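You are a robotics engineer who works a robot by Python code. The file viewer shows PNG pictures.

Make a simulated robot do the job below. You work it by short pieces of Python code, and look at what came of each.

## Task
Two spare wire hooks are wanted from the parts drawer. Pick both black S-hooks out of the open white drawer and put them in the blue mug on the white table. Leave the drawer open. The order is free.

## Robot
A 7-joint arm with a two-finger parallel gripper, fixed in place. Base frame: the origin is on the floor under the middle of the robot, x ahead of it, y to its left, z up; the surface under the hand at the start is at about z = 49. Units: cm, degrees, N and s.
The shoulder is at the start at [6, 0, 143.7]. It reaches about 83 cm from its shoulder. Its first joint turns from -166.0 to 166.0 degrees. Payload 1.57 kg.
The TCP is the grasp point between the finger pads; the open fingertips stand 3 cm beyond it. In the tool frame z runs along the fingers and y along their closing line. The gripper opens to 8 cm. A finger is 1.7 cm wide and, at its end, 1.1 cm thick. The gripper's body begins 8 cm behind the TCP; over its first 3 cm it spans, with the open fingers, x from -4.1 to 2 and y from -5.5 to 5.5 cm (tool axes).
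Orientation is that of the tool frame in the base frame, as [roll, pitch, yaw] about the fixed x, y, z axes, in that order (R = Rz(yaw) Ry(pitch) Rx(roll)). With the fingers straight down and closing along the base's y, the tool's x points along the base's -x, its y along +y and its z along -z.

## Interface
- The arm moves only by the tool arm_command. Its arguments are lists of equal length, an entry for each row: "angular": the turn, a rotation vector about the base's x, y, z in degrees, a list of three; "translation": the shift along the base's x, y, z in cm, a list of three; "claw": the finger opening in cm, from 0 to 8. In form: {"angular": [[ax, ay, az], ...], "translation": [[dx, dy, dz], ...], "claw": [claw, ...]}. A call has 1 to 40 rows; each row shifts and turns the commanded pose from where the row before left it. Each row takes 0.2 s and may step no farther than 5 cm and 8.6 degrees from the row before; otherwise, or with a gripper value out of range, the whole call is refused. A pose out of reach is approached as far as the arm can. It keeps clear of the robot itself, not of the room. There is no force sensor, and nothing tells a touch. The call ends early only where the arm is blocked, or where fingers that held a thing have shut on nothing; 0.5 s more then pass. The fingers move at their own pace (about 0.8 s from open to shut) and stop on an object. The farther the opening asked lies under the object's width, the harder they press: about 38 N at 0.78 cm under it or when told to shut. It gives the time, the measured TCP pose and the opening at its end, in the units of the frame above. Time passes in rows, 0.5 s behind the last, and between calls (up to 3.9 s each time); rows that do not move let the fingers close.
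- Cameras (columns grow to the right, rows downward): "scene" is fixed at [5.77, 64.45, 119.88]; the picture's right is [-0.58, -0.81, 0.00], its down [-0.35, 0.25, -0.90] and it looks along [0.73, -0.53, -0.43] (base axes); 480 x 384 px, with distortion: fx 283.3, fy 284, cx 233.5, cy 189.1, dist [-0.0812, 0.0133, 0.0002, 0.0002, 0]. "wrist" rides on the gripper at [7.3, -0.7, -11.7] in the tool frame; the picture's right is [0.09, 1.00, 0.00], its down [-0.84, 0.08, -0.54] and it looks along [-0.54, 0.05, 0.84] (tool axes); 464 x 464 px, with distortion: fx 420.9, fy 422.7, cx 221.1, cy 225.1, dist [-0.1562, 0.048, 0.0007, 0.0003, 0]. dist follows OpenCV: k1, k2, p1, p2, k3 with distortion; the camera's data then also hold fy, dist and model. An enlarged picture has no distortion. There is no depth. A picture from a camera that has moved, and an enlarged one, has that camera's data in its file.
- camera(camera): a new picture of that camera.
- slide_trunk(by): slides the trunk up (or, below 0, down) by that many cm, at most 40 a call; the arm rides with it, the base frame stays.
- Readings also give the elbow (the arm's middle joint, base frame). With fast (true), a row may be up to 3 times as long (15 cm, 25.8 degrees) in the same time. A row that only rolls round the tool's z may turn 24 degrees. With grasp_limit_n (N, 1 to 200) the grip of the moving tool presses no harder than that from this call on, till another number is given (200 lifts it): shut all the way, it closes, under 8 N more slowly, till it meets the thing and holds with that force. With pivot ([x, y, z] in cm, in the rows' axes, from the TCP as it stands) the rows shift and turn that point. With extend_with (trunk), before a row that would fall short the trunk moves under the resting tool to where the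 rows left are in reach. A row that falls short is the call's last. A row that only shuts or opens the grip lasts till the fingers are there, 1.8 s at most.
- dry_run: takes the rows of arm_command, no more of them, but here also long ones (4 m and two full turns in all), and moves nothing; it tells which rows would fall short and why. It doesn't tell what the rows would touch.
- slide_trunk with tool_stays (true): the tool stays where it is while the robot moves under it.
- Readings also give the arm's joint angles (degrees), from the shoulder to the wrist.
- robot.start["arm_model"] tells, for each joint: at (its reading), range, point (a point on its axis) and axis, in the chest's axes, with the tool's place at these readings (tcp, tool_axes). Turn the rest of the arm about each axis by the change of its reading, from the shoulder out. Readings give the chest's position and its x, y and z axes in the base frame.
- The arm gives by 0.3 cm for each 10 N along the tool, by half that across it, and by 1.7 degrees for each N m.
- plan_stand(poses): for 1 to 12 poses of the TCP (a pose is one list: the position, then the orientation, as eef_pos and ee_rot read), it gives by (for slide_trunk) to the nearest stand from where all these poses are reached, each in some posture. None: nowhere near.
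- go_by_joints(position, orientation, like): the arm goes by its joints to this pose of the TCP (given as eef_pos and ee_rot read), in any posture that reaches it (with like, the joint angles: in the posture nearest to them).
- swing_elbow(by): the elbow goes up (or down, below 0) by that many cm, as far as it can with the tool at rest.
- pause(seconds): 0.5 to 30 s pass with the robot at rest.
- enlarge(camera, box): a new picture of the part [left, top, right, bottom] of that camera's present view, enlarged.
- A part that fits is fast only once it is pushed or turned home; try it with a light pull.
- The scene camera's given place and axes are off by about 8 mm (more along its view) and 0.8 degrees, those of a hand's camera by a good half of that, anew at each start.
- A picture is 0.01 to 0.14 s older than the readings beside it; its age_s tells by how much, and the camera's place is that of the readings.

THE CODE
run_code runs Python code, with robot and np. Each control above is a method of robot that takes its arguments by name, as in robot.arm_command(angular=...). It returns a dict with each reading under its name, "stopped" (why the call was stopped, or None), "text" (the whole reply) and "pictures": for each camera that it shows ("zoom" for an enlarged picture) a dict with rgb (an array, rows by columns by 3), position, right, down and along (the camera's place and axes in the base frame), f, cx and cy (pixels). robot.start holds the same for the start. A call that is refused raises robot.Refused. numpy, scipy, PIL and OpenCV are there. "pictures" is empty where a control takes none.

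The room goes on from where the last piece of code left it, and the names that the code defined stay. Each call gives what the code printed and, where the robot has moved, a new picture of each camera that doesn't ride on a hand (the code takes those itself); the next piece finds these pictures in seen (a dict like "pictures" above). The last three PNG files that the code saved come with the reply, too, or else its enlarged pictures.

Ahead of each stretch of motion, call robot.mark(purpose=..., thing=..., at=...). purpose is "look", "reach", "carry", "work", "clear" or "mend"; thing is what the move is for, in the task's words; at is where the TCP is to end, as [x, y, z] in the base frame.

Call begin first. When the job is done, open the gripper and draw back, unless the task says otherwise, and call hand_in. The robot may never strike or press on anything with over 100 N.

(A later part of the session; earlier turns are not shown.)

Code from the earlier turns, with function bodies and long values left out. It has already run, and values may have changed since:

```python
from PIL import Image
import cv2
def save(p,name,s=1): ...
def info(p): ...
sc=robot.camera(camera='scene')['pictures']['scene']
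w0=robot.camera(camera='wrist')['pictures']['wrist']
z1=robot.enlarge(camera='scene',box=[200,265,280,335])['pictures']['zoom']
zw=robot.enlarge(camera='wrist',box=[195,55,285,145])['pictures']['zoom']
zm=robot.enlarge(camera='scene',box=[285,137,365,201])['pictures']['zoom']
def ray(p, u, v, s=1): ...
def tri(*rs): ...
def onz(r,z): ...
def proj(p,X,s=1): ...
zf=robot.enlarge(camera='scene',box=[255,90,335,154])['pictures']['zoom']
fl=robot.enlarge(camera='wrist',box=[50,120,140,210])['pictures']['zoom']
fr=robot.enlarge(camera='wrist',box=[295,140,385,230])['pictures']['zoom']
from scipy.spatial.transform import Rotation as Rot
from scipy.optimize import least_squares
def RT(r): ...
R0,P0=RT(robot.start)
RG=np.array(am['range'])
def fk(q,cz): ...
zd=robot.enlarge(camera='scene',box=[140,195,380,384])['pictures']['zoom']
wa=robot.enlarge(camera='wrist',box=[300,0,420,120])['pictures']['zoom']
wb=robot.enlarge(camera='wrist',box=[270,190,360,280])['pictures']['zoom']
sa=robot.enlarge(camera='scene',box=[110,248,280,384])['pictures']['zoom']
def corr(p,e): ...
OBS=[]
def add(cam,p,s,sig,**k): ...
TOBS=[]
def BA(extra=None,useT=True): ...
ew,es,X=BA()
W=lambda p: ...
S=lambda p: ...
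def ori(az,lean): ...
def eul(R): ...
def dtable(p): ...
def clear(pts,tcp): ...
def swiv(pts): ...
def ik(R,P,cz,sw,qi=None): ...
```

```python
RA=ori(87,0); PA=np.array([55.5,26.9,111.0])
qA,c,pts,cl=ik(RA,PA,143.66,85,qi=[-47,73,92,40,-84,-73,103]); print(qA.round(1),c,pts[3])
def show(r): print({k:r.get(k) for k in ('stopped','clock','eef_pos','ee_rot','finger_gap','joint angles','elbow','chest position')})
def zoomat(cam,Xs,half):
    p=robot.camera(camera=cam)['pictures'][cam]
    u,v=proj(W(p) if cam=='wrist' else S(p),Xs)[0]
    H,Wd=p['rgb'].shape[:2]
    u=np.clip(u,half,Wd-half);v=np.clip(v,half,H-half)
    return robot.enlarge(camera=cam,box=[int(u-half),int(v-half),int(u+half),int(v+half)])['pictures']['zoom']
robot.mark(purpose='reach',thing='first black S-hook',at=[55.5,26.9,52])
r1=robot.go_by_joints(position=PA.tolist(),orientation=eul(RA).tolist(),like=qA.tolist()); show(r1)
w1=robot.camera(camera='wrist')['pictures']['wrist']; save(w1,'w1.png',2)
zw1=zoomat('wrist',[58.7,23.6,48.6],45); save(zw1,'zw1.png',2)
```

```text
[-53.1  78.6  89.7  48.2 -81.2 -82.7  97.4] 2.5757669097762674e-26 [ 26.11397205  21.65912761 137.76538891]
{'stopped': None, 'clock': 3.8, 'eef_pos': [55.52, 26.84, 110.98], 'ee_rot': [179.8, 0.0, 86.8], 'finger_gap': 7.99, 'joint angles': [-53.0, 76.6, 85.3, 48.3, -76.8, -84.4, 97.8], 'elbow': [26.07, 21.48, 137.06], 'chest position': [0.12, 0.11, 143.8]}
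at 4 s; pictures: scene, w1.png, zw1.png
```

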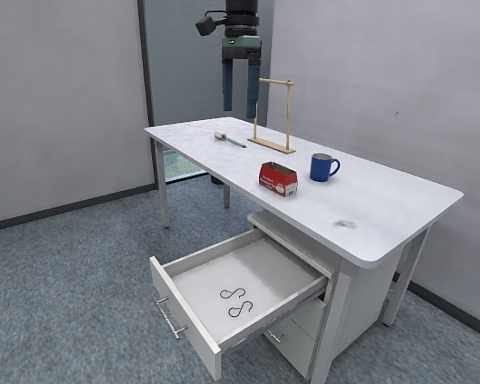

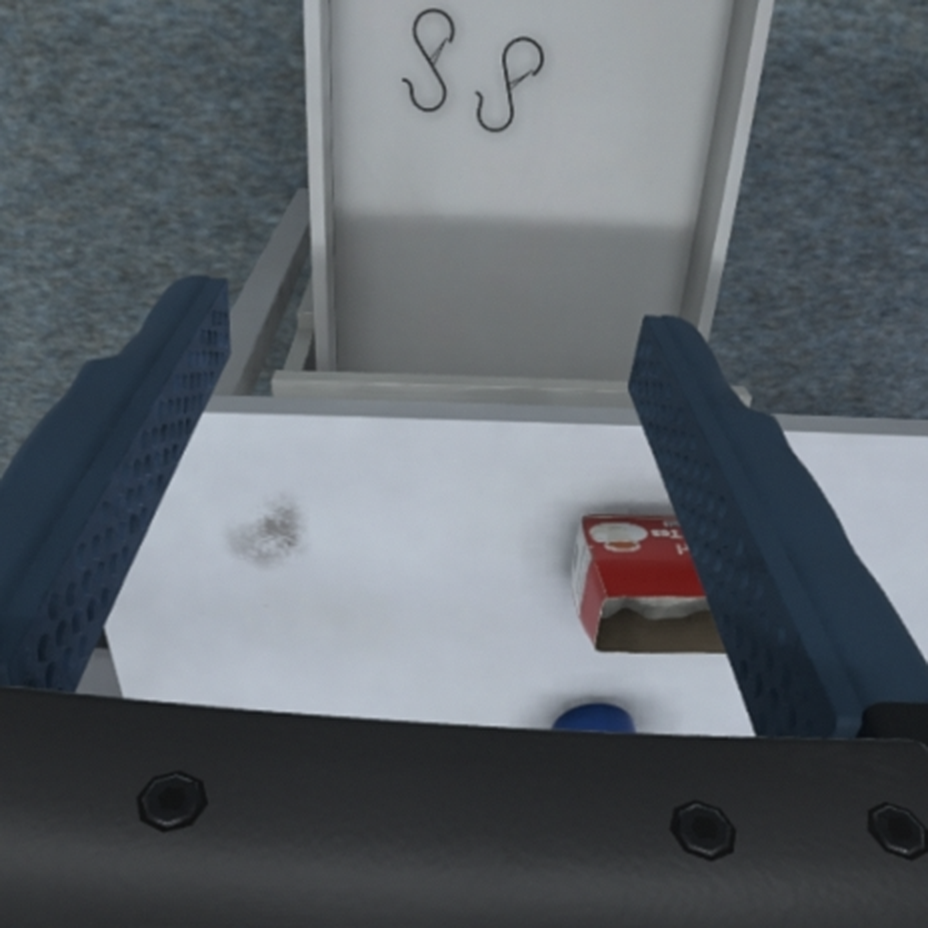

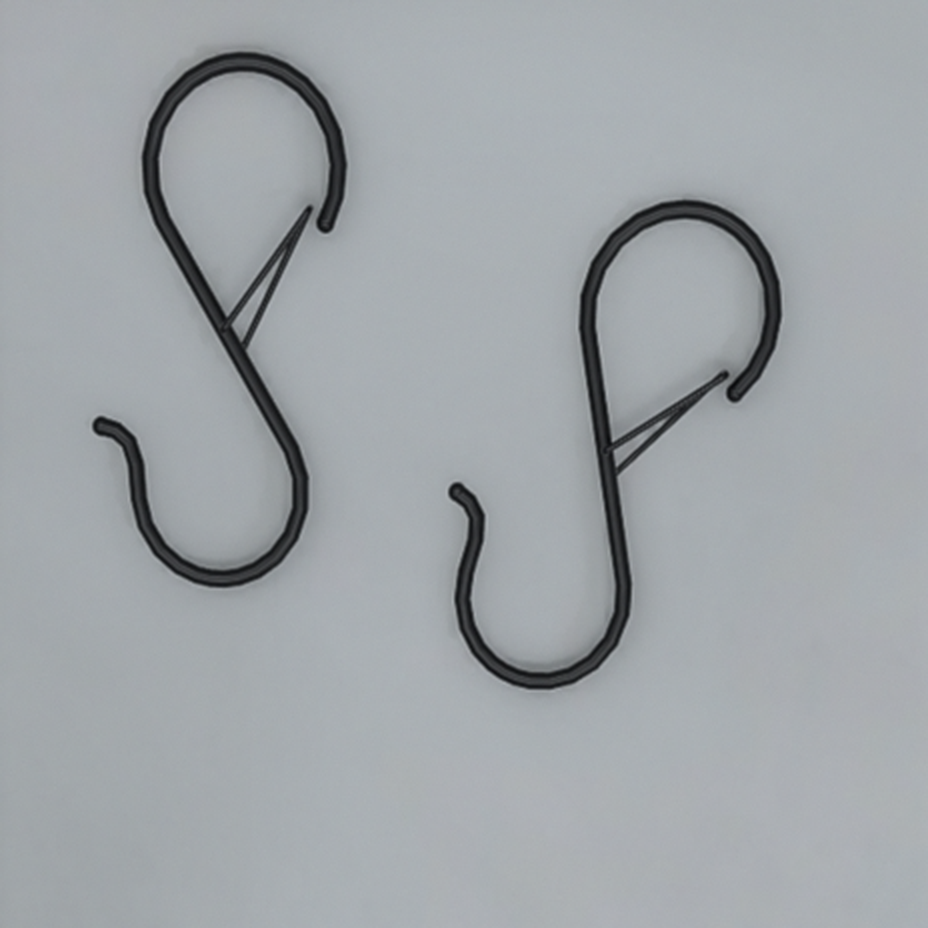

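```python
add('w',zw1,2,2,At=(101,425),Am=(233,337),Bt=(457,491),Bm=(610,462),Ae=(326,224),Be=(735,394))
zf1=robot.enlarge(camera='scene',box=[200,62,280,126])['pictures']['zoom']; save(zf1,'zf1.png',2)
r2=robot.slide_trunk(by=-33); show(r2)
zw2=zoomat('wrist',[58.7,23.6,48.6],75); save(zw2,'zw2.png',2)
```

```text
{'stopped': None, 'clock': 9.0, 'eef_pos': [55.49, 26.88, 78.09], 'ee_rot': [180.0, -0.1, 86.8], 'finger_gap': 7.99, 'joint angles': [-53.1, 76.9, 85.6, 48.5, -77.2, -84.5, 97.6], 'elbow': [25.97, 21.74, 104.04], 'chest position': [0.03, 0.03, 110.71]}
at 9 s; pictures: scene, zf1.png, zw2.png
```

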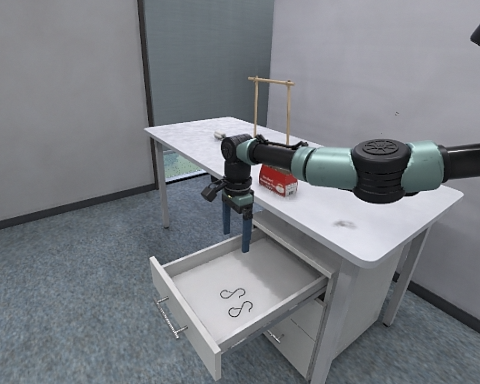

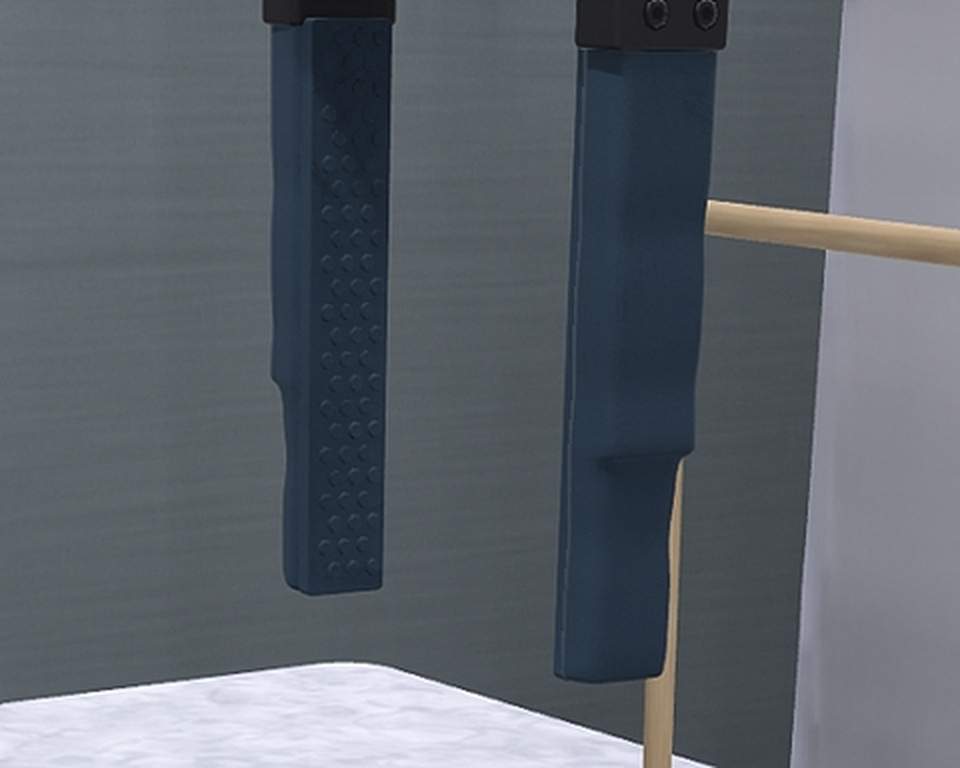

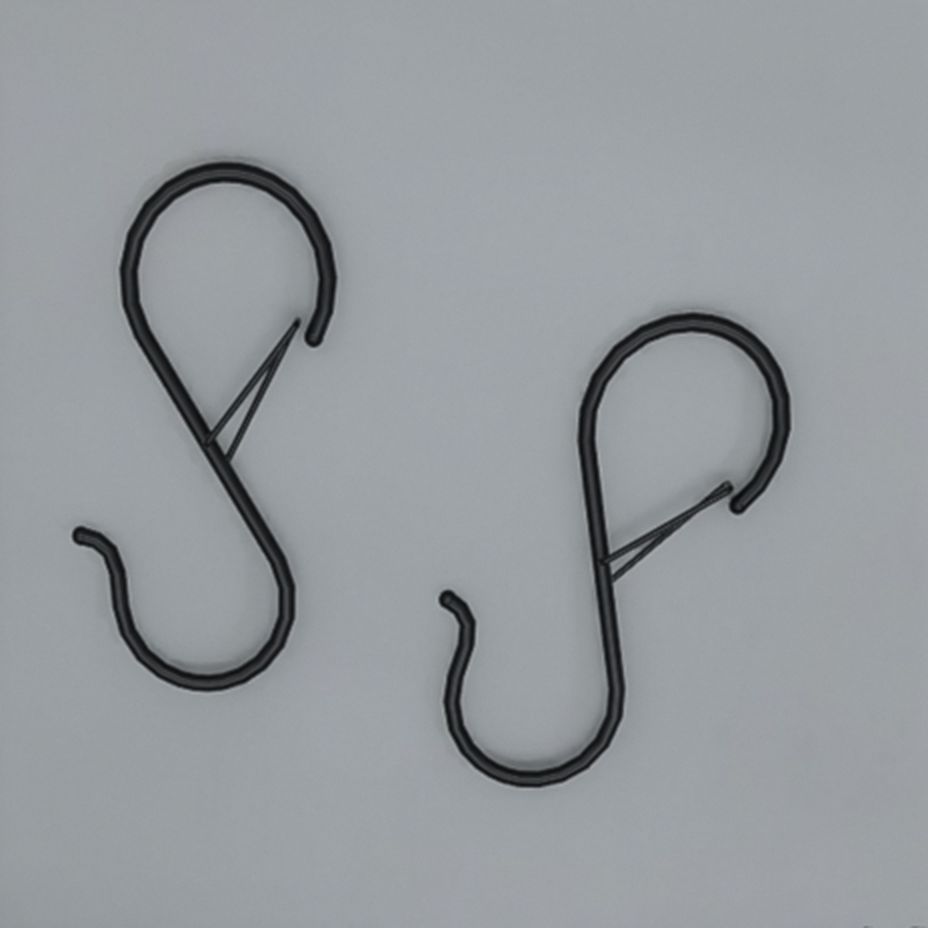

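```python
add('w',zw2,2,2,At=(81,535),Am=(217,451),Bt=(447,599),Bm=(605,572),Ae=(314,339),Be=(738,506))
R1,P1=RT(r1);R2,P2=RT(r2)
for r,p in ((robot.start,w0),(r1,zw1),(r2,zw2)):
    R,P=RT(r); print((R.T@(p['position']-P)).round(3),(R.T@p['along']).round(4),(R.T@p['right']).round(4))
    Rf,Pf,_=fk(np.array(r['joint angles']),r['chest position'][2]); print(' fk',Pf.round(2),eul(Rf).round(2))
for uv,Xt in [((309,596),[.8,4,3]),((382,589),[-.8,4,3]),((554,676),[.8,-4,3])]: TOBS.append(('s',zf1,np.array(uv,float),2,6,P1+R1@np.array(Xt)))
def BA(useT=True,pr=('At','Am','Ae','Bt','Bm','Be')):
    names=sorted({o[0] for o in OBS})
    key=lambda p:tuple(np.round(p['position'],2))
    views=sorted({key(o[2]) for o in OBS if o[1]=='w'},key=lambda k:-k[2]);nv=len(views)
    X0=[]
    for n in names:
        rs=[ray(o[2],*o[3],o[4]) for o in OBS if o[0]==n]
        X0.append(tri(*rs)[0] if len(rs)>1 else onz(rs[0],49))
    b=12+6*nv
    def f(x):
        V=dict(zip(views,x[12:b].reshape(-1,6)));X=dict(zip(names,x[b:].reshape(-1,3)))
        r=[x[:3]/.4,x[3:6]/.4,x[6:9]/np.array([.6,.6,1.]),x[9:12]/.7,(x[12:b].reshape(-1,6)/np.array([.04]*3+[.08]*3)).ravel()]
        for n,c,p,uv,s,sg in OBS: r.append((proj(corr(p,x[:6]+V[key(p)] if c=='w' else x[6:12]),X[n],s)[0]-uv)/sg)
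        if useT:
            for c,p,uv,s,sg,Y in TOBS: r.append((proj(corr(p,x[:6] if c=='w' else x[6:12]),Y,s)[0]-uv)/sg)
        for g in (['At','Am','Bt','Bm','Ae','Be'],['c1','c2','c4','c5'],['i1','i2']):
            z=np.array([X[n][2] for n in g]); r.append((z-z.mean())/.05)
        r.append((X['c2']-X['c3'])[:2]/.07)
        return np.concatenate(r)
    s=least_squares(f,np.r_[np.zeros(b),np.ravel(X0)])
    sd=np.sqrt(np.diag(np.linalg.inv(s.jac.T@s.jac)))
    X=dict(zip(names,s.x[b:].reshape(-1,3)))
    print('cost',round(s.cost,1),'w',s.x[:6].round(2),sd[:6].round(2),'s',s.x[6:12].round(2)); print(s.x[12:b].reshape(-1,6).round(2))
    for i,n in enumerate(names):
        if n in pr: print(n,X[n].round(2),sd[b+3*i:b+3+3*i].round(2))
    return s.x[:6],s.x[6:12],X
ew,es,X=BA()
zf2=zoomat('scene',P2,36); save(zf2,'zf2.png',2)
print(proj(S(zf2),[P2+R2@np.array(t) for t in ([.8,4,3],[-.8,4,3],[.8,-4,3])],2))
```

```text
[  7.64  -0.51 -11.73] [-0.5394  0.0502  0.8406] [ 9.210e-02  9.958e-01 -3.000e-04]
 fk [ 45.46  19.58 105.91] [-1.8000e+02 -9.0000e-02  1.7993e+02]
[  7.463  -0.647 -11.742] [-0.5375  0.0503  0.8418] [9.330e-02 9.956e-01 1.000e-04]
 fk [ 55.58  26.87 111.07] [ 1.7983e+02 -1.1000e-01  8.6820e+01]
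[  7.408  -0.603 -11.657] [-0.5396  0.0504  0.8404] [ 9.230e-02  9.957e-01 -4.000e-04]
 fk [55.54 26.87 78.15] [ 1.7991e+02 -1.0000e-01  8.6900e+01]
cost 17.4 w [ 0.01  0.77 -0.08  0.18 -0.13  0.09] [0.07 0.07 0.12 0.11 0.15 0.24] s [ 0.38 -0.4   1.8  -0.23  0.39 -1.08]
[[-0.    0.01  0.01 -0.04 -0.02 -0.01]
 [-0.   -0.01 -0.    0.04 -0.03  0.02]
 [ 0.02 -0.   -0.02  0.03  0.06  0.  ]]
Ae [56.34 26.21 49.52] [0.08 0.08 0.25]
Am [54.83 24.43 49.52] [0.07 0.08 0.25]
At [52.59 22.97 49.45] [0.07 0.08 0.25]
Be [63.41 23.86 49.52] [0.09 0.09 0.26]
Bm [61.35 22.72 49.52] [0.08 0.08 0.26]
Bt [58.74 22.14 49.46] [0.08 0.08 0.25]
[[370.8426353  419.90203013]
 [424.37407245 401.56110083]
 [545.20192141 590.43661801]]
at 9 s; pictures: zf2.png
```

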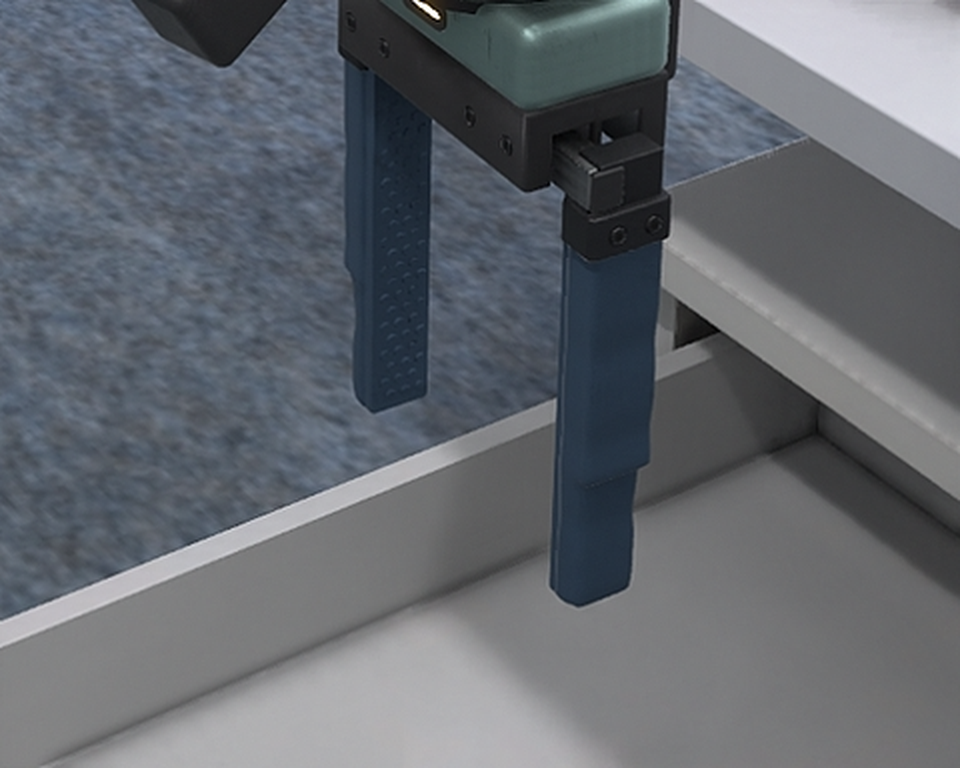

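```python
for uv,Xt in [((372,414),[.8,4,3]),((426,396),[-.8,4,3]),((549,586),[.8,-4,3])]: TOBS.append(('s',zf2,np.array(uv,float),2,5,P2+R2@np.array(Xt)))
r3=robot.slide_trunk(by=-18.5); show(r3)
R3,P3=RT(r3)
w3=robot.camera(camera='wrist')['pictures']['wrist']; save(w3,'w3.png',2)
zw3=zoomat('wrist',[58.5,23.8,49.4],130); save(zw3,'zw3.png',2)
zf3=zoomat('scene',[56,25,53],36); save(zf3,'zf3.png',2)
print((R3.T@(w3['position']-P3)).round(3))
print(proj(W(zw3),[X[n] for n in ('At','Am','Ae','Bt','Bm','Be')],2).round(0))
print(proj(S(zf3),[P3+R3@np.array(t) for t in ([.8,4,3],[-.8,4,3],[.8,-4,3])],2))
```

```text
{'stopped': None, 'clock': 12.1, 'eef_pos': [55.56, 26.83, 59.59], 'ee_rot': [180.0, -0.1, 86.8], 'finger_gap': 7.99, 'joint angles': [-53.1, 77.0, 85.8, 48.6, -77.4, -84.4, 97.6], 'elbow': [25.91, 21.57, 85.73], 'chest position': [-0.03, 0.11, 92.2]}
[  7.451  -0.736 -11.617]
[[105. 515.]
 [236. 441.]
 [332. 341.]
 [456. 570.]
 [609. 546.]
 [741. 490.]]
[[348.91456954 254.0888431 ]
 [395.99149417 233.11627904]
 [500.41485019 443.38925833]]
at 12 s; pictures: scene, w3.png, zw3.png, zf3.png
```

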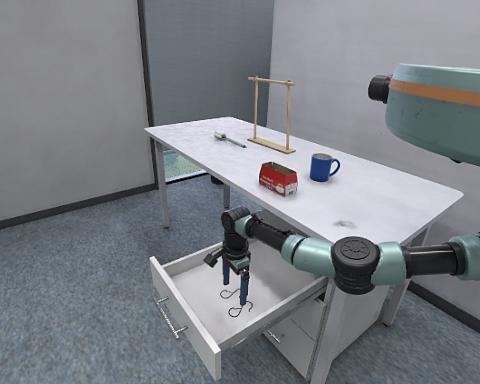

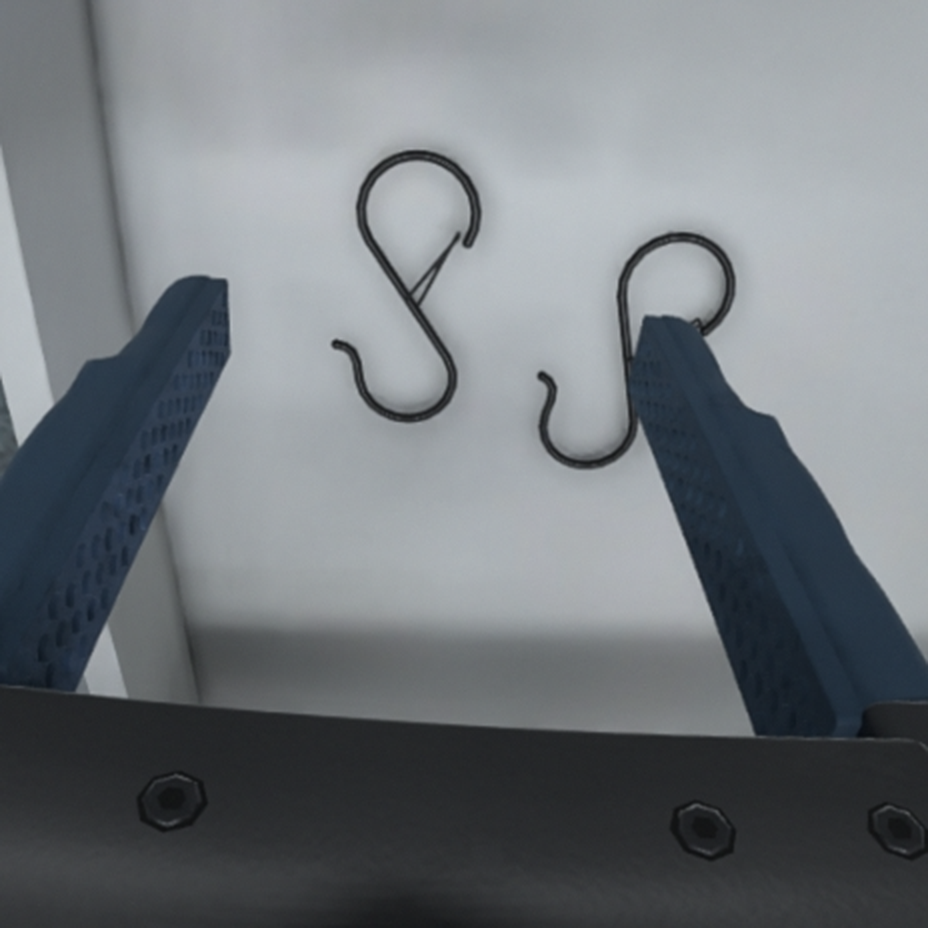

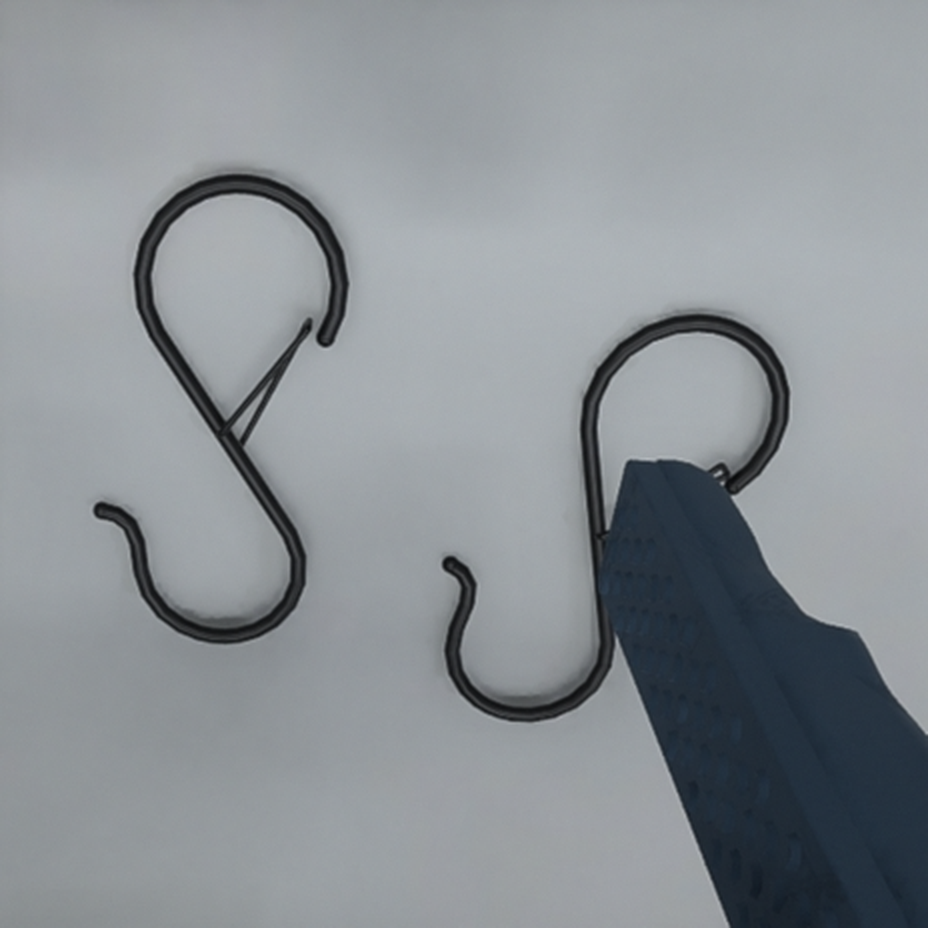

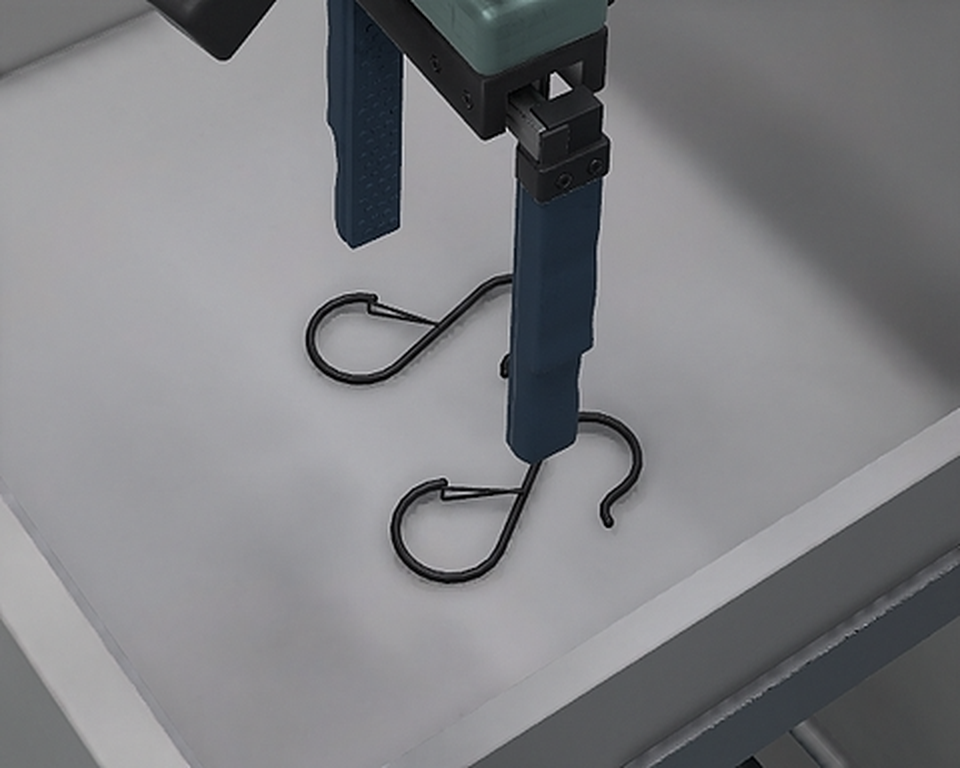

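```python
add('w',zw3,2,2,At=(102,510),Am=(232,440),Bt=(450,564),Ae=(325,340),Be=(733,487))
for uv,Xt in [((352,249),[.8,4,3]),((400,227),[-.8,4,3]),((505,442),[.8,-4,3])]: TOBS.append(('s',zf3,np.array(uv,float),2,4,P3+R3@np.array(Xt)))
import inspect
def BA(useT=True,pr=('At','Am','Ae','Bt','Bm','Be')):
    names=sorted({o[0] for o in OBS})
    key=lambda p:tuple(np.round(p['position'],2))
    views=sorted({key(o[2]) for o in OBS if o[1]=='w'},key=lambda k:-k[2]);nv=len(views)
    X0=[]
    for n in names:
        rs=[ray(o[2],*o[3],o[4]) for o in OBS if o[0]==n]
        X0.append(tri(*rs)[0] if len(rs)>1 else onz(rs[0],49))
    b=12+6*nv
    def f(x):
        V=dict(zip(views,x[12:b].reshape(-1,6)));X=dict(zip(names,x[b:].reshape(-1,3)))
        r=[x[:3]/.4,x[3:6]/.4,x[6:9]/np.array([.6,.6,1.2]),x[9:12]/.7,(x[12:b].reshape(-1,6)/np.array([.08]*3+[.07]*3)).ravel()]
        for n,c,p,uv,s,sg in OBS: r.append((proj(corr(p,x[:6]+V[key(p)] if c=='w' else x[6:12]),X[n],s)[0]-uv)/sg)
        if useT:
            for c,p,uv,s,sg,Y in TOBS: r.append((proj(corr(p,x[:6]+V[key(p)] if c=='w' else x[6:12]),Y,s)[0]-uv)/sg)
        for g in (['At','Am','Bt','Bm','Ae','Be'],['c1','c2','c4','c5'],['i1','i2']):
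            z=np.array([X[n][2] for n in g]); r.append((z-z.mean())/.05)
        r.append((X['c2']-X['c3'])[:2]/.07)
        return np.concatenate(r)
    s=least_squares(f,np.r_[np.zeros(b),np.ravel(X0)])
    sd=np.sqrt(np.diag(np.linalg.inv(s.jac.T@s.jac)))
    X=dict(zip(names,s.x[b:].reshape(-1,3)))
    print('cost',round(s.cost,1),'w',s.x[:6].round(2),sd[:6].round(2),'s',s.x[6:12].round(2)); print(s.x[12:b].reshape(-1,6).round(2))
    for i,n in enumerate(names):
        if n in pr: print(n,X[n].round(2),sd[b+3*i:b+3+3*i].round(2))
    return s.x[:6],s.x[6:12],X
ew,es,X=BA()
zh=np.mean([X[n][2] for n in ('At','Am','Ae','Bt','Bm','Be')])
def darkpts(p,z,th=80):
    g=np.asarray(p['rgb']).mean(2);v,u=np.nonzero(g<th)
    d=np.outer((u-p['cx'])/p['f'],p['right'])+np.outer((v-p['cy'])/p['f'],p['down'])+p['along']
    return p['position']+d*((z-p['position'][2])/d[:,2])[:,None]
def circ(pts,c,az):
    h=np.array([np.cos(np.radians(az)),np.sin(np.radians(az))]);c=np.array(c,float)
    q=pts[:,:2];q=q[(np.linalg.norm(q-c,axis=1)<2.3)&((q-c)@h>-0.3)]
    s=least_squares(lambda x:np.linalg.norm(q-x[:2],axis=1)-x[2],[*c,1.7]);return s.x.round(2),(s.fun.std()*12**.5).round(2)
for p in (zw2,zw3):
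    pts=darkpts(W(p),zh)
    print(circ(pts,[54.9,27],87),circ(pts,[54.7,22.1],267),circ(pts,[62.4,25],66),circ(pts,[60.4,20.6],246))
```

```text
cost 19.9 w [ 0.11  0.74 -0.15  0.19 -0.12  0.04] [0.1  0.08 0.12 0.09 0.13 0.22] s [ 0.43 -0.43  1.66 -0.29  0.32 -1.04]
[[-0.01  0.03  0.02 -0.03 -0.01 -0.01]
 [-0.07  0.04  0.05  0.02 -0.03  0.01]
 [ 0.03 -0.02 -0.04  0.02  0.02 -0.01]
 [ 0.06 -0.02 -0.04  0.    0.02  0.  ]]
Ae [56.41 26.24 49.27] [0.08 0.07 0.14]
Am [54.9  24.46 49.27] [0.08 0.07 0.13]
At [52.66 23.   49.19] [0.07 0.07 0.13]
Be [63.53 23.89 49.27] [0.09 0.08 0.14]
Bm [61.46 22.74 49.26] [0.09 0.08 0.14]
Bt [58.84 22.17 49.2 ] [0.08 0.08 0.13]
(array([54.97, 27.  ,  1.56]), np.float64(0.28)) (array([54.69, 21.99,  1.42]), np.float64(0.3)) (array([62.41, 25.06,  1.59]), np.float64(0.28)) (array([60.42, 20.51,  1.45]), np.float64(0.3))
(array([54.93, 27.03,  1.56]), np.float64(0.27)) (array([54.67, 22.02,  1.42]), np.float64(0.34)) (array([62.37, 25.08,  1.61]), np.float64(0.29)) (array([60.45, 20.59,  1.51]), np.float64(0.47))
at 12 s; pictures: none, as the robot has not moved
```

```python
def rows(Ps,Rs,claws):
    tr=[(Ps[i+1]-Ps[i]).tolist() for i in range(len(Ps)-1)]
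    an=[np.degrees(Rot.from_matrix(Rs[i+1]@Rs[i].T).as_rotvec()).tolist() for i in range(len(Ps)-1)]
    return dict(angular=an,translation=tr,claw=[float(c) for c in claws])
def shift(d,n,claw,**k):
    t=np.linspace(0,1,n+1);s=np.diff(3*t**2-2*t**3)
    cl=claw if hasattr(claw,'__len__') else [claw]*n
    return robot.arm_command(angular=[[0,0,0]]*n,translation=[(np.array(d)*a).tolist() for a in s],claw=list(cl),**k)
robot.mark(purpose='reach',thing='first black S-hook',at=[54.95,27.0,52.1])
r4=shift([-0.58,0.12,-6.4],5,[7,6,5.2,5.2,5.2]); show(r4)
R4,P4=RT(r4)
zw4=zoomat('wrist',[54.9,25,49.3],150); save(zw4,'zw4.png',2)
zf4=zoomat('scene',[56,25,51],32); save(zf4,'zf4.png',2)
print((R4.T@(zw4['position']-P4)).round(3))
print(proj(W(zw4),[X[n] for n in ('At','Am','Ae','Bt','Bm','Be')],2).round(0))
g=r4['finger_gap']/2
print(proj(W(zw4),[P4+R4@np.array(t) for t in ([.8,g,3],[-.8,g,3],[.8,-g,3],[-.8,-g,3])],2))
print(proj(S(zf4),[P4+R4@np.array(t) for t in ([.8,g,3],[-.8,g,3],[.8,-g,3])],2))
```

```text
{'stopped': None, 'clock': 13.5, 'eef_pos': [54.95, 27.04, 53.06], 'ee_rot': [180.0, 0.0, 86.8], 'finger_gap': 5.24, 'joint angles': [-50.6, 70.9, 86.3, 41.7, -74.4, -78.2, 101.1], 'elbow': [26.55, 19.84, 82.45], 'chest position': [-0.03, 0.11, 92.2]}
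[  7.321  -0.72  -11.74 ]
[[ 320.  577.]
 [ 466.  503.]
 [ 575.  399.]
 [ 706.  632.]
 [ 876.  609.]
 [1026.  552.]]
[[679.55153716 327.07358962]
 [658.87130897 435.78082782]
 [277.76293185 292.14256005]
 [277.23028208 404.2497419 ]]
[[368.19466899 412.69403591]
 [419.86340445 387.33244391]
 [476.30876236 557.27351262]]
at 14 s; pictures: scene, zw4.png, zf4.png
```

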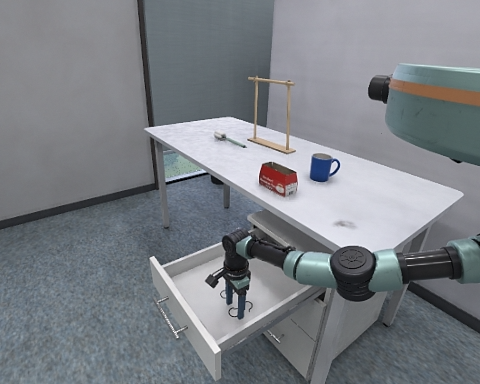

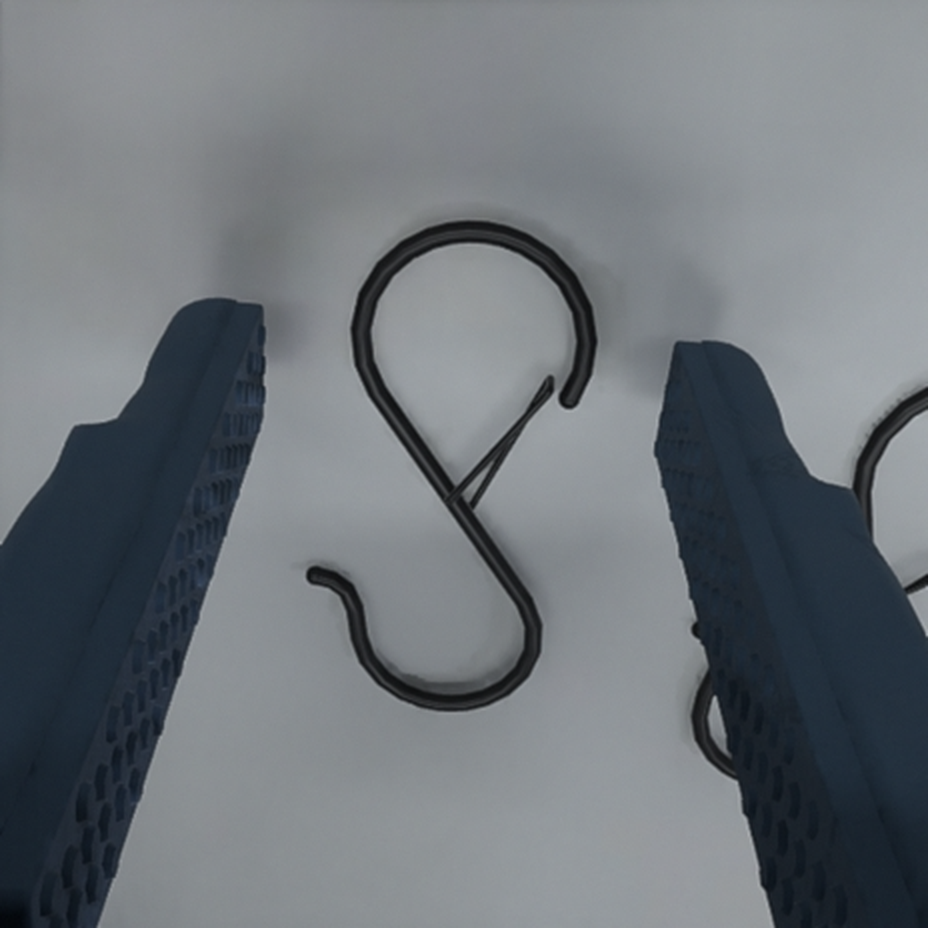

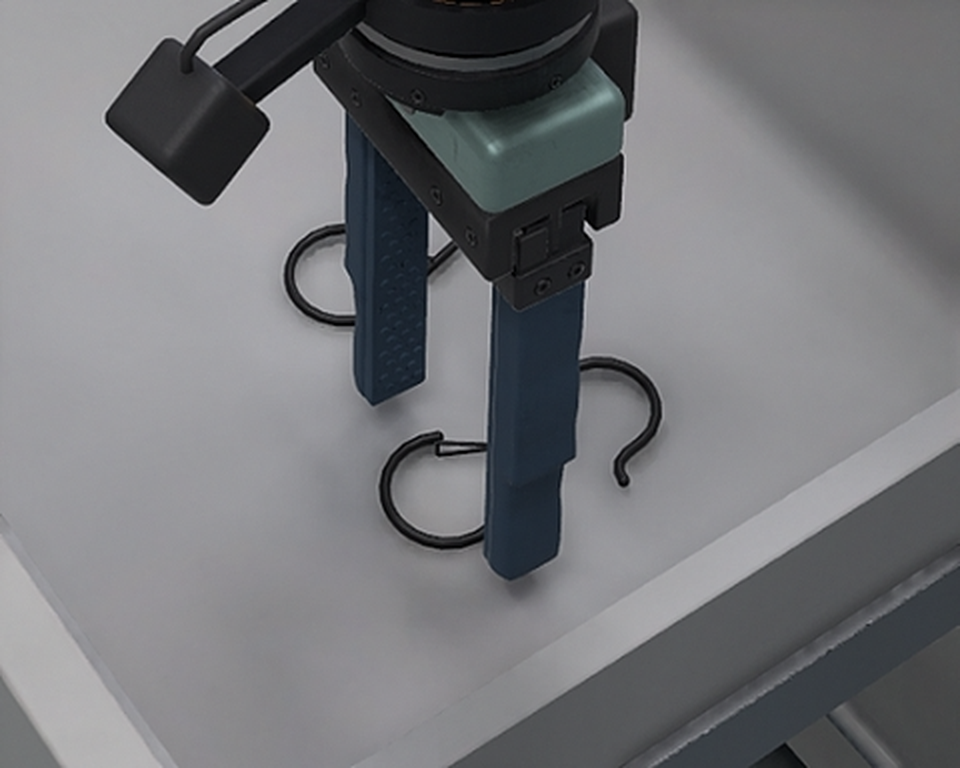

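```python
add('w',zw4,2,2,At=(316,575),Am=(461,504),Ae=(569,400),Bt=(700,629))
ew,es,X=BA()
for n,a,b in [('At',(316,575),(624,482)),('R near',(675,341),(374,406)),('R far',(654,453),(424,381)),('L near',(263,304),(484,555))]:
    print(n,tri(ray(W(zw4),*a,2),ray(S(zf4),*b,2)))
for z in (49.8,50,50.2): print(z,np.linalg.norm(onz(ray(W(zw4),675,341,2),z)-onz(ray(W(zw4),263,304,2),z)))
print(circ(darkpts(W(zw4),49.24),[54.9,27],87),[onz(ray(W(zw4),*a,2),50.06).round(2) for a in ((675,341),(654,453),(263,304))])
```

```text
cost 21.1 w [ 0.15  0.74 -0.19  0.18 -0.14  0.02] [0.1  0.08 0.12 0.08 0.13 0.21] s [ 0.44 -0.42  1.63 -0.28  0.31 -1.05]
[[-0.01  0.03  0.02 -0.04 -0.01 -0.01]
 [-0.09  0.04  0.05  0.02 -0.04  0.02]
 [ 0.02 -0.02 -0.03  0.02  0.02 -0.01]
 [ 0.04 -0.02 -0.02  0.    0.01  0.  ]
 [ 0.05  0.   -0.04 -0.    0.01  0.  ]]
Ae [56.41 26.23 49.25] [0.08 0.07 0.13]
Am [54.91 24.44 49.25] [0.07 0.07 0.13]
At [52.67 22.99 49.16] [0.07 0.07 0.12]
Be [63.55 23.88 49.24] [0.09 0.08 0.13]
Bm [61.47 22.73 49.23] [0.08 0.08 0.13]
Bt [58.85 22.15 49.16] [0.08 0.07 0.13]
At (array([52.63, 23.02, 49.19]), [0.0, 0.0])
R near (array([57.58, 27.54, 50.21]), [0.02, 0.02])
R far (array([57.48, 25.96, 50.26]), [0.03, 0.03])
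L near (array([52.23, 27.86, 50.19]), [0.01, 0.01])
49.8 5.509619618944588
50 5.4387937402996815
50.2 5.367967861654782
(array([54.95, 27.05,  1.57]), np.float64(0.29)) [array([57.61, 27.5 , 50.06]), array([57.52, 25.82, 50.06]), array([52.2 , 27.82, 50.06])]
at 14 s; pictures: none, as the robot has not moved
```

```python
r5=shift([0.03,0.1,-1.1],3,[5.0,4.7,4.4],grasp_limit_n=12); show(r5)
zw5=zoomat('wrist',[54.9,25,49.3],150); save(zw5,'zw5.png',2)
zf5=zoomat('scene',[56,25,51],32); save(zf5,'zf5.png',2)
```

```text
{'stopped': None, 'clock': 14.4, 'eef_pos': [54.89, 27.13, 52.03], 'ee_rot': [180.0, 0.0, 86.8], 'finger_gap': 4.63, 'joint angles': [-49.2, 70.0, 86.0, 38.6, -74.3, -76.9, 102.7], 'elbow': [27.02, 19.37, 82.08], 'chest position': [-0.04, 0.1, 92.21]}
at 14 s; pictures: scene, zw5.png, zf5.png
```

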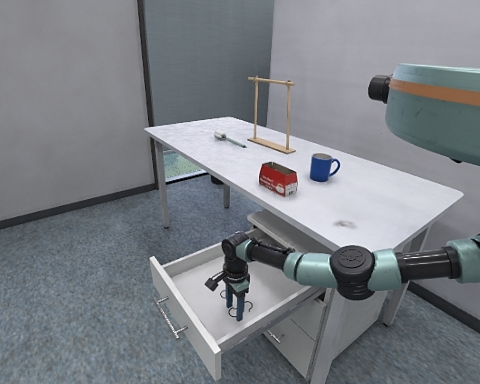

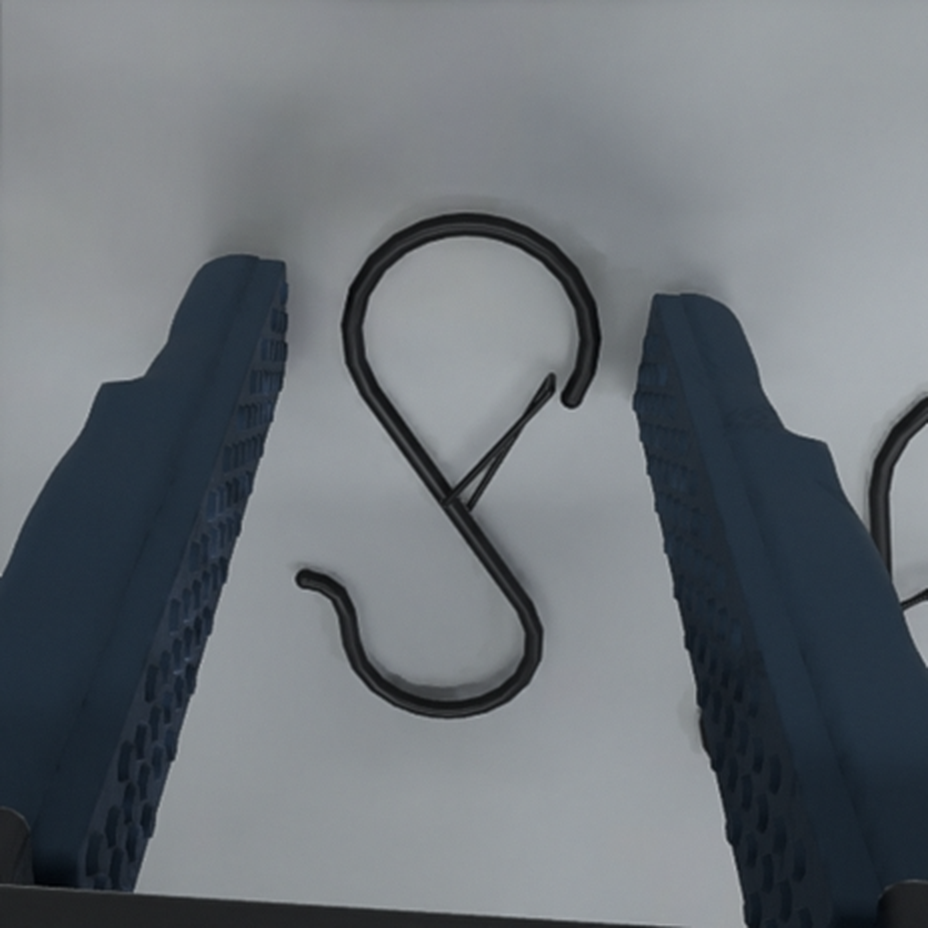

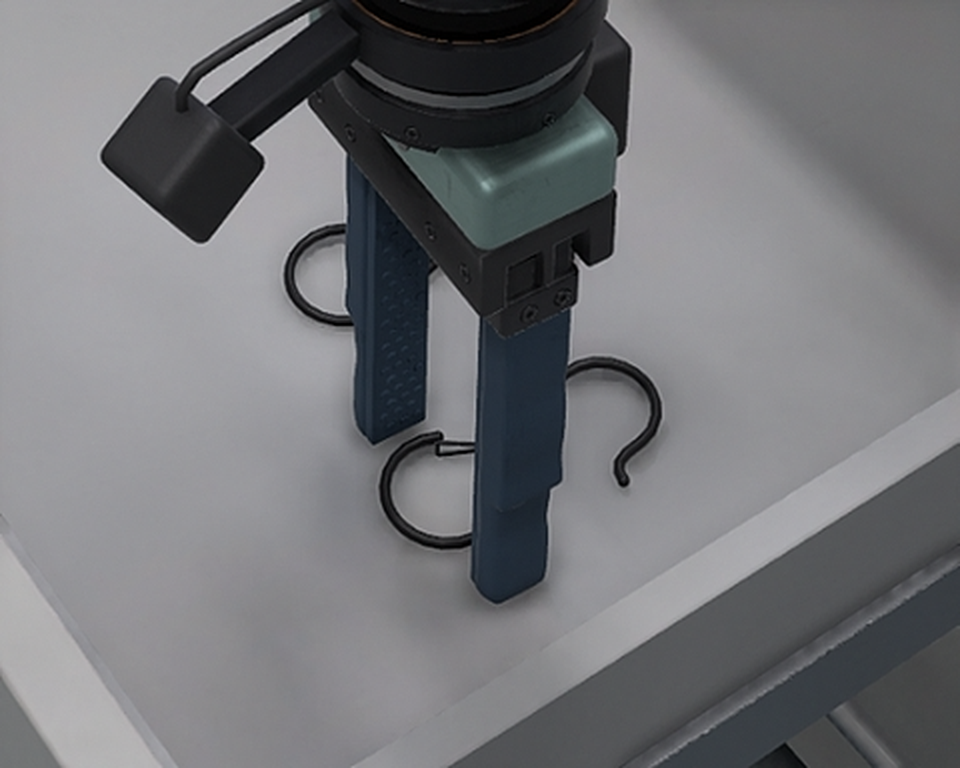

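```python
for n,a,b in [('At',(305,578),(624,482)),('R near',(654,294),(374,445)),('R far',(632,405),(424,419)),('L near',(286,260),(471,578))]:
    print(n,tri(ray(W(zw5),*a,2),ray(S(zf5),*b,2)))
# movement of a fixed body corner in the scene picture
b4=P4+R4@np.array([7.3,-0.7,-11.7]); print(proj(S(zf4),[b4,b4+[0.03,0.1,-1.1]],2))
a=np.asarray(zf4['rgb']).mean(2).astype(np.float32);b=np.asarray(zf5['rgb']).mean(2).astype(np.float32)
a=cv2.resize(a,None,fx=8,fy=8,interpolation=cv2.INTER_CUBIC);b=cv2.resize(b,None,fx=8,fy=8,interpolation=cv2.INTER_CUBIC)
m=cv2.matchTemplate(b[0:1200,200:1300],a[300:860,400:1100],cv2.TM_CCOEFF_NORMED);l=cv2.minMaxLoc(m)[3];print((l[0]+200-400)/4,(l[1]-300)/4)
Image.fromarray(np.asarray(zf5['rgb']).astype(np.uint8)[170:320,160:345]).resize((1110,900),Image.BICUBIC).save('c.png')
```

```text
At (array([52.53, 23.09, 49.34]), [0.01, 0.01])
R near (array([57.21, 27.76, 49.29]), [0.01, 0.01])
R far (array([57.07, 26.23, 49.42]), [0.03, 0.03])
L near (array([52.48, 28.04, 49.25]), [0.01, 0.01])
[[203.74288287 166.09099524]
 [199.8923021  203.57306914]]
-5.25 38.0
at 14 s; pictures: c.png
```

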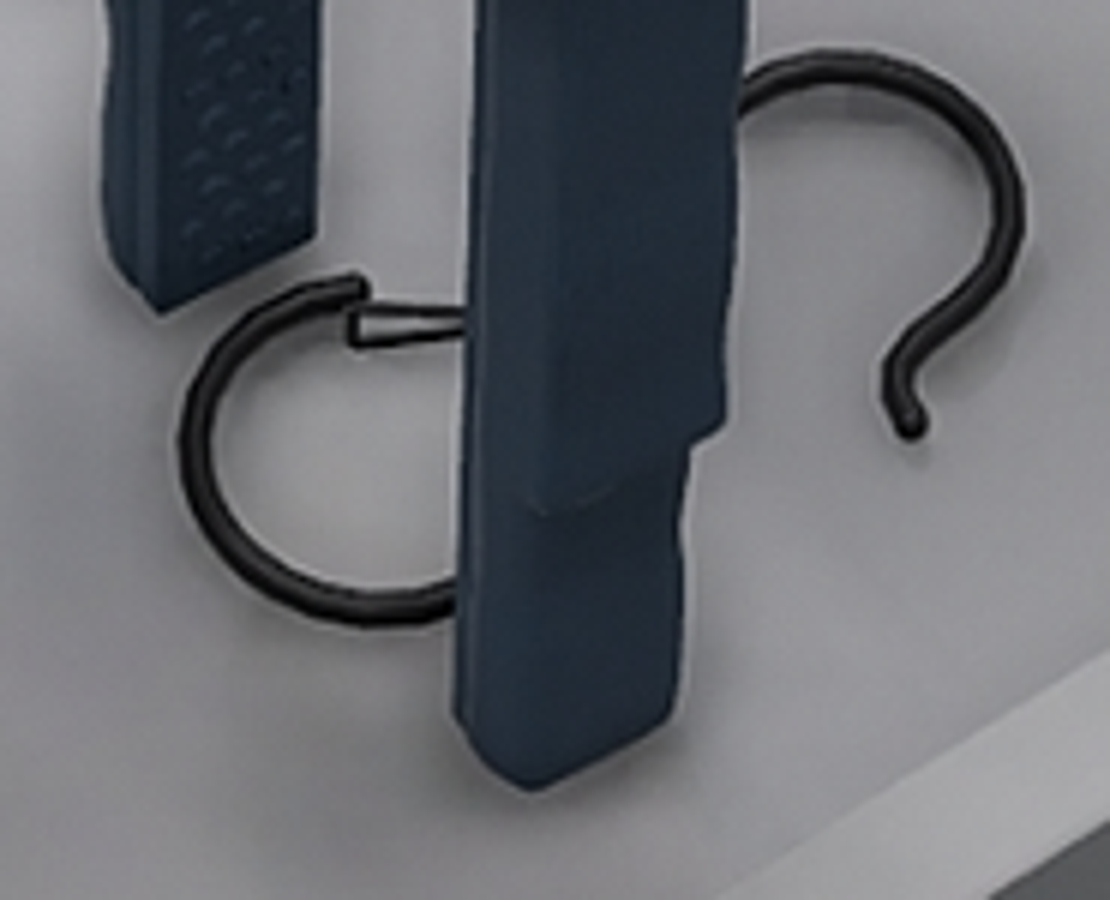

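```python
r6=robot.arm_command(angular=[[0,0,0]]*3,translation=[[0,0,-0.12],[0,0,0],[0,0,0]],claw=[4.2,0,0],grasp_limit_n=12); show(r6)
zw6=zoomat('wrist',[54.9,25,49.3],150); save(zw6,'zw6.png',2)
zf6=zoomat('scene',[56,25,51],32); save(zf6,'zf6.png',2)
zm=robot.enlarge(camera='scene',box=[285,137,365,201])['pictures']['zoom']
# mug: table height from edge in wrist and scene
for z in (74,74.5,75,75.5):
    print(z,'edge w0',onz(ray(W(fl),333,0,2),z).round(1),'w1',onz(ray(W(w1),420,419,2),z).round(1),'scene',onz(ray(S(zd),550,0,2.5),z).round(1),onz(ray(S(zd),1050,303,2.5),z).round(1),'mug base',onz(ray(S(zm),403,492,2),z).round(1),'front w1',onz(ray(W(w1),597,703,2),z).round(1))
```

```text
{'stopped': None, 'clock': 15.9, 'eef_pos': [55.01, 27.05, 52.07], 'ee_rot': [179.9, 0.0, 86.9], 'finger_gap': 3.35, 'joint angles': [-48.7, 70.1, 85.8, 37.6, -74.4, -76.8, 103.1], 'elbow': [26.93, 19.34, 82.35], 'chest position': [-0.06, 0.1, 92.2]}
74 edge w0 [54.1  5.2 74. ] w1 [55.   4.9 74. ] scene [76.9  4.3 74. ] [34.4  4.5 74. ] mug base [ 72.8 -28.3  74. ] front w1 [ 71.1 -23.2  74. ]
74.5 edge w0 [53.9  5.4 74.5] w1 [55.   5.2 74.5] scene [76.1  4.9 74.5] [34.1  5.2 74.5] mug base [ 72.1 -27.3  74.5] front w1 [ 70.9 -22.6  74.5]
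75 edge w0 [53.8  5.5 75. ] w1 [55.   5.5 75. ] scene [75.4  5.6 75. ] [33.8  5.8 75. ] mug base [ 71.4 -26.3  75. ] front w1 [ 70.8 -22.1  75. ]
75.5 edge w0 [53.6  5.7 75.5] w1 [55.   5.8 75.5] scene [74.6  6.2 75.5] [33.5  6.5 75.5] mug base [ 70.6 -25.3  75.5] front w1 [ 70.6 -21.5  75.5]
at 16 s; pictures: scene, zw6.png, zf6.png
```

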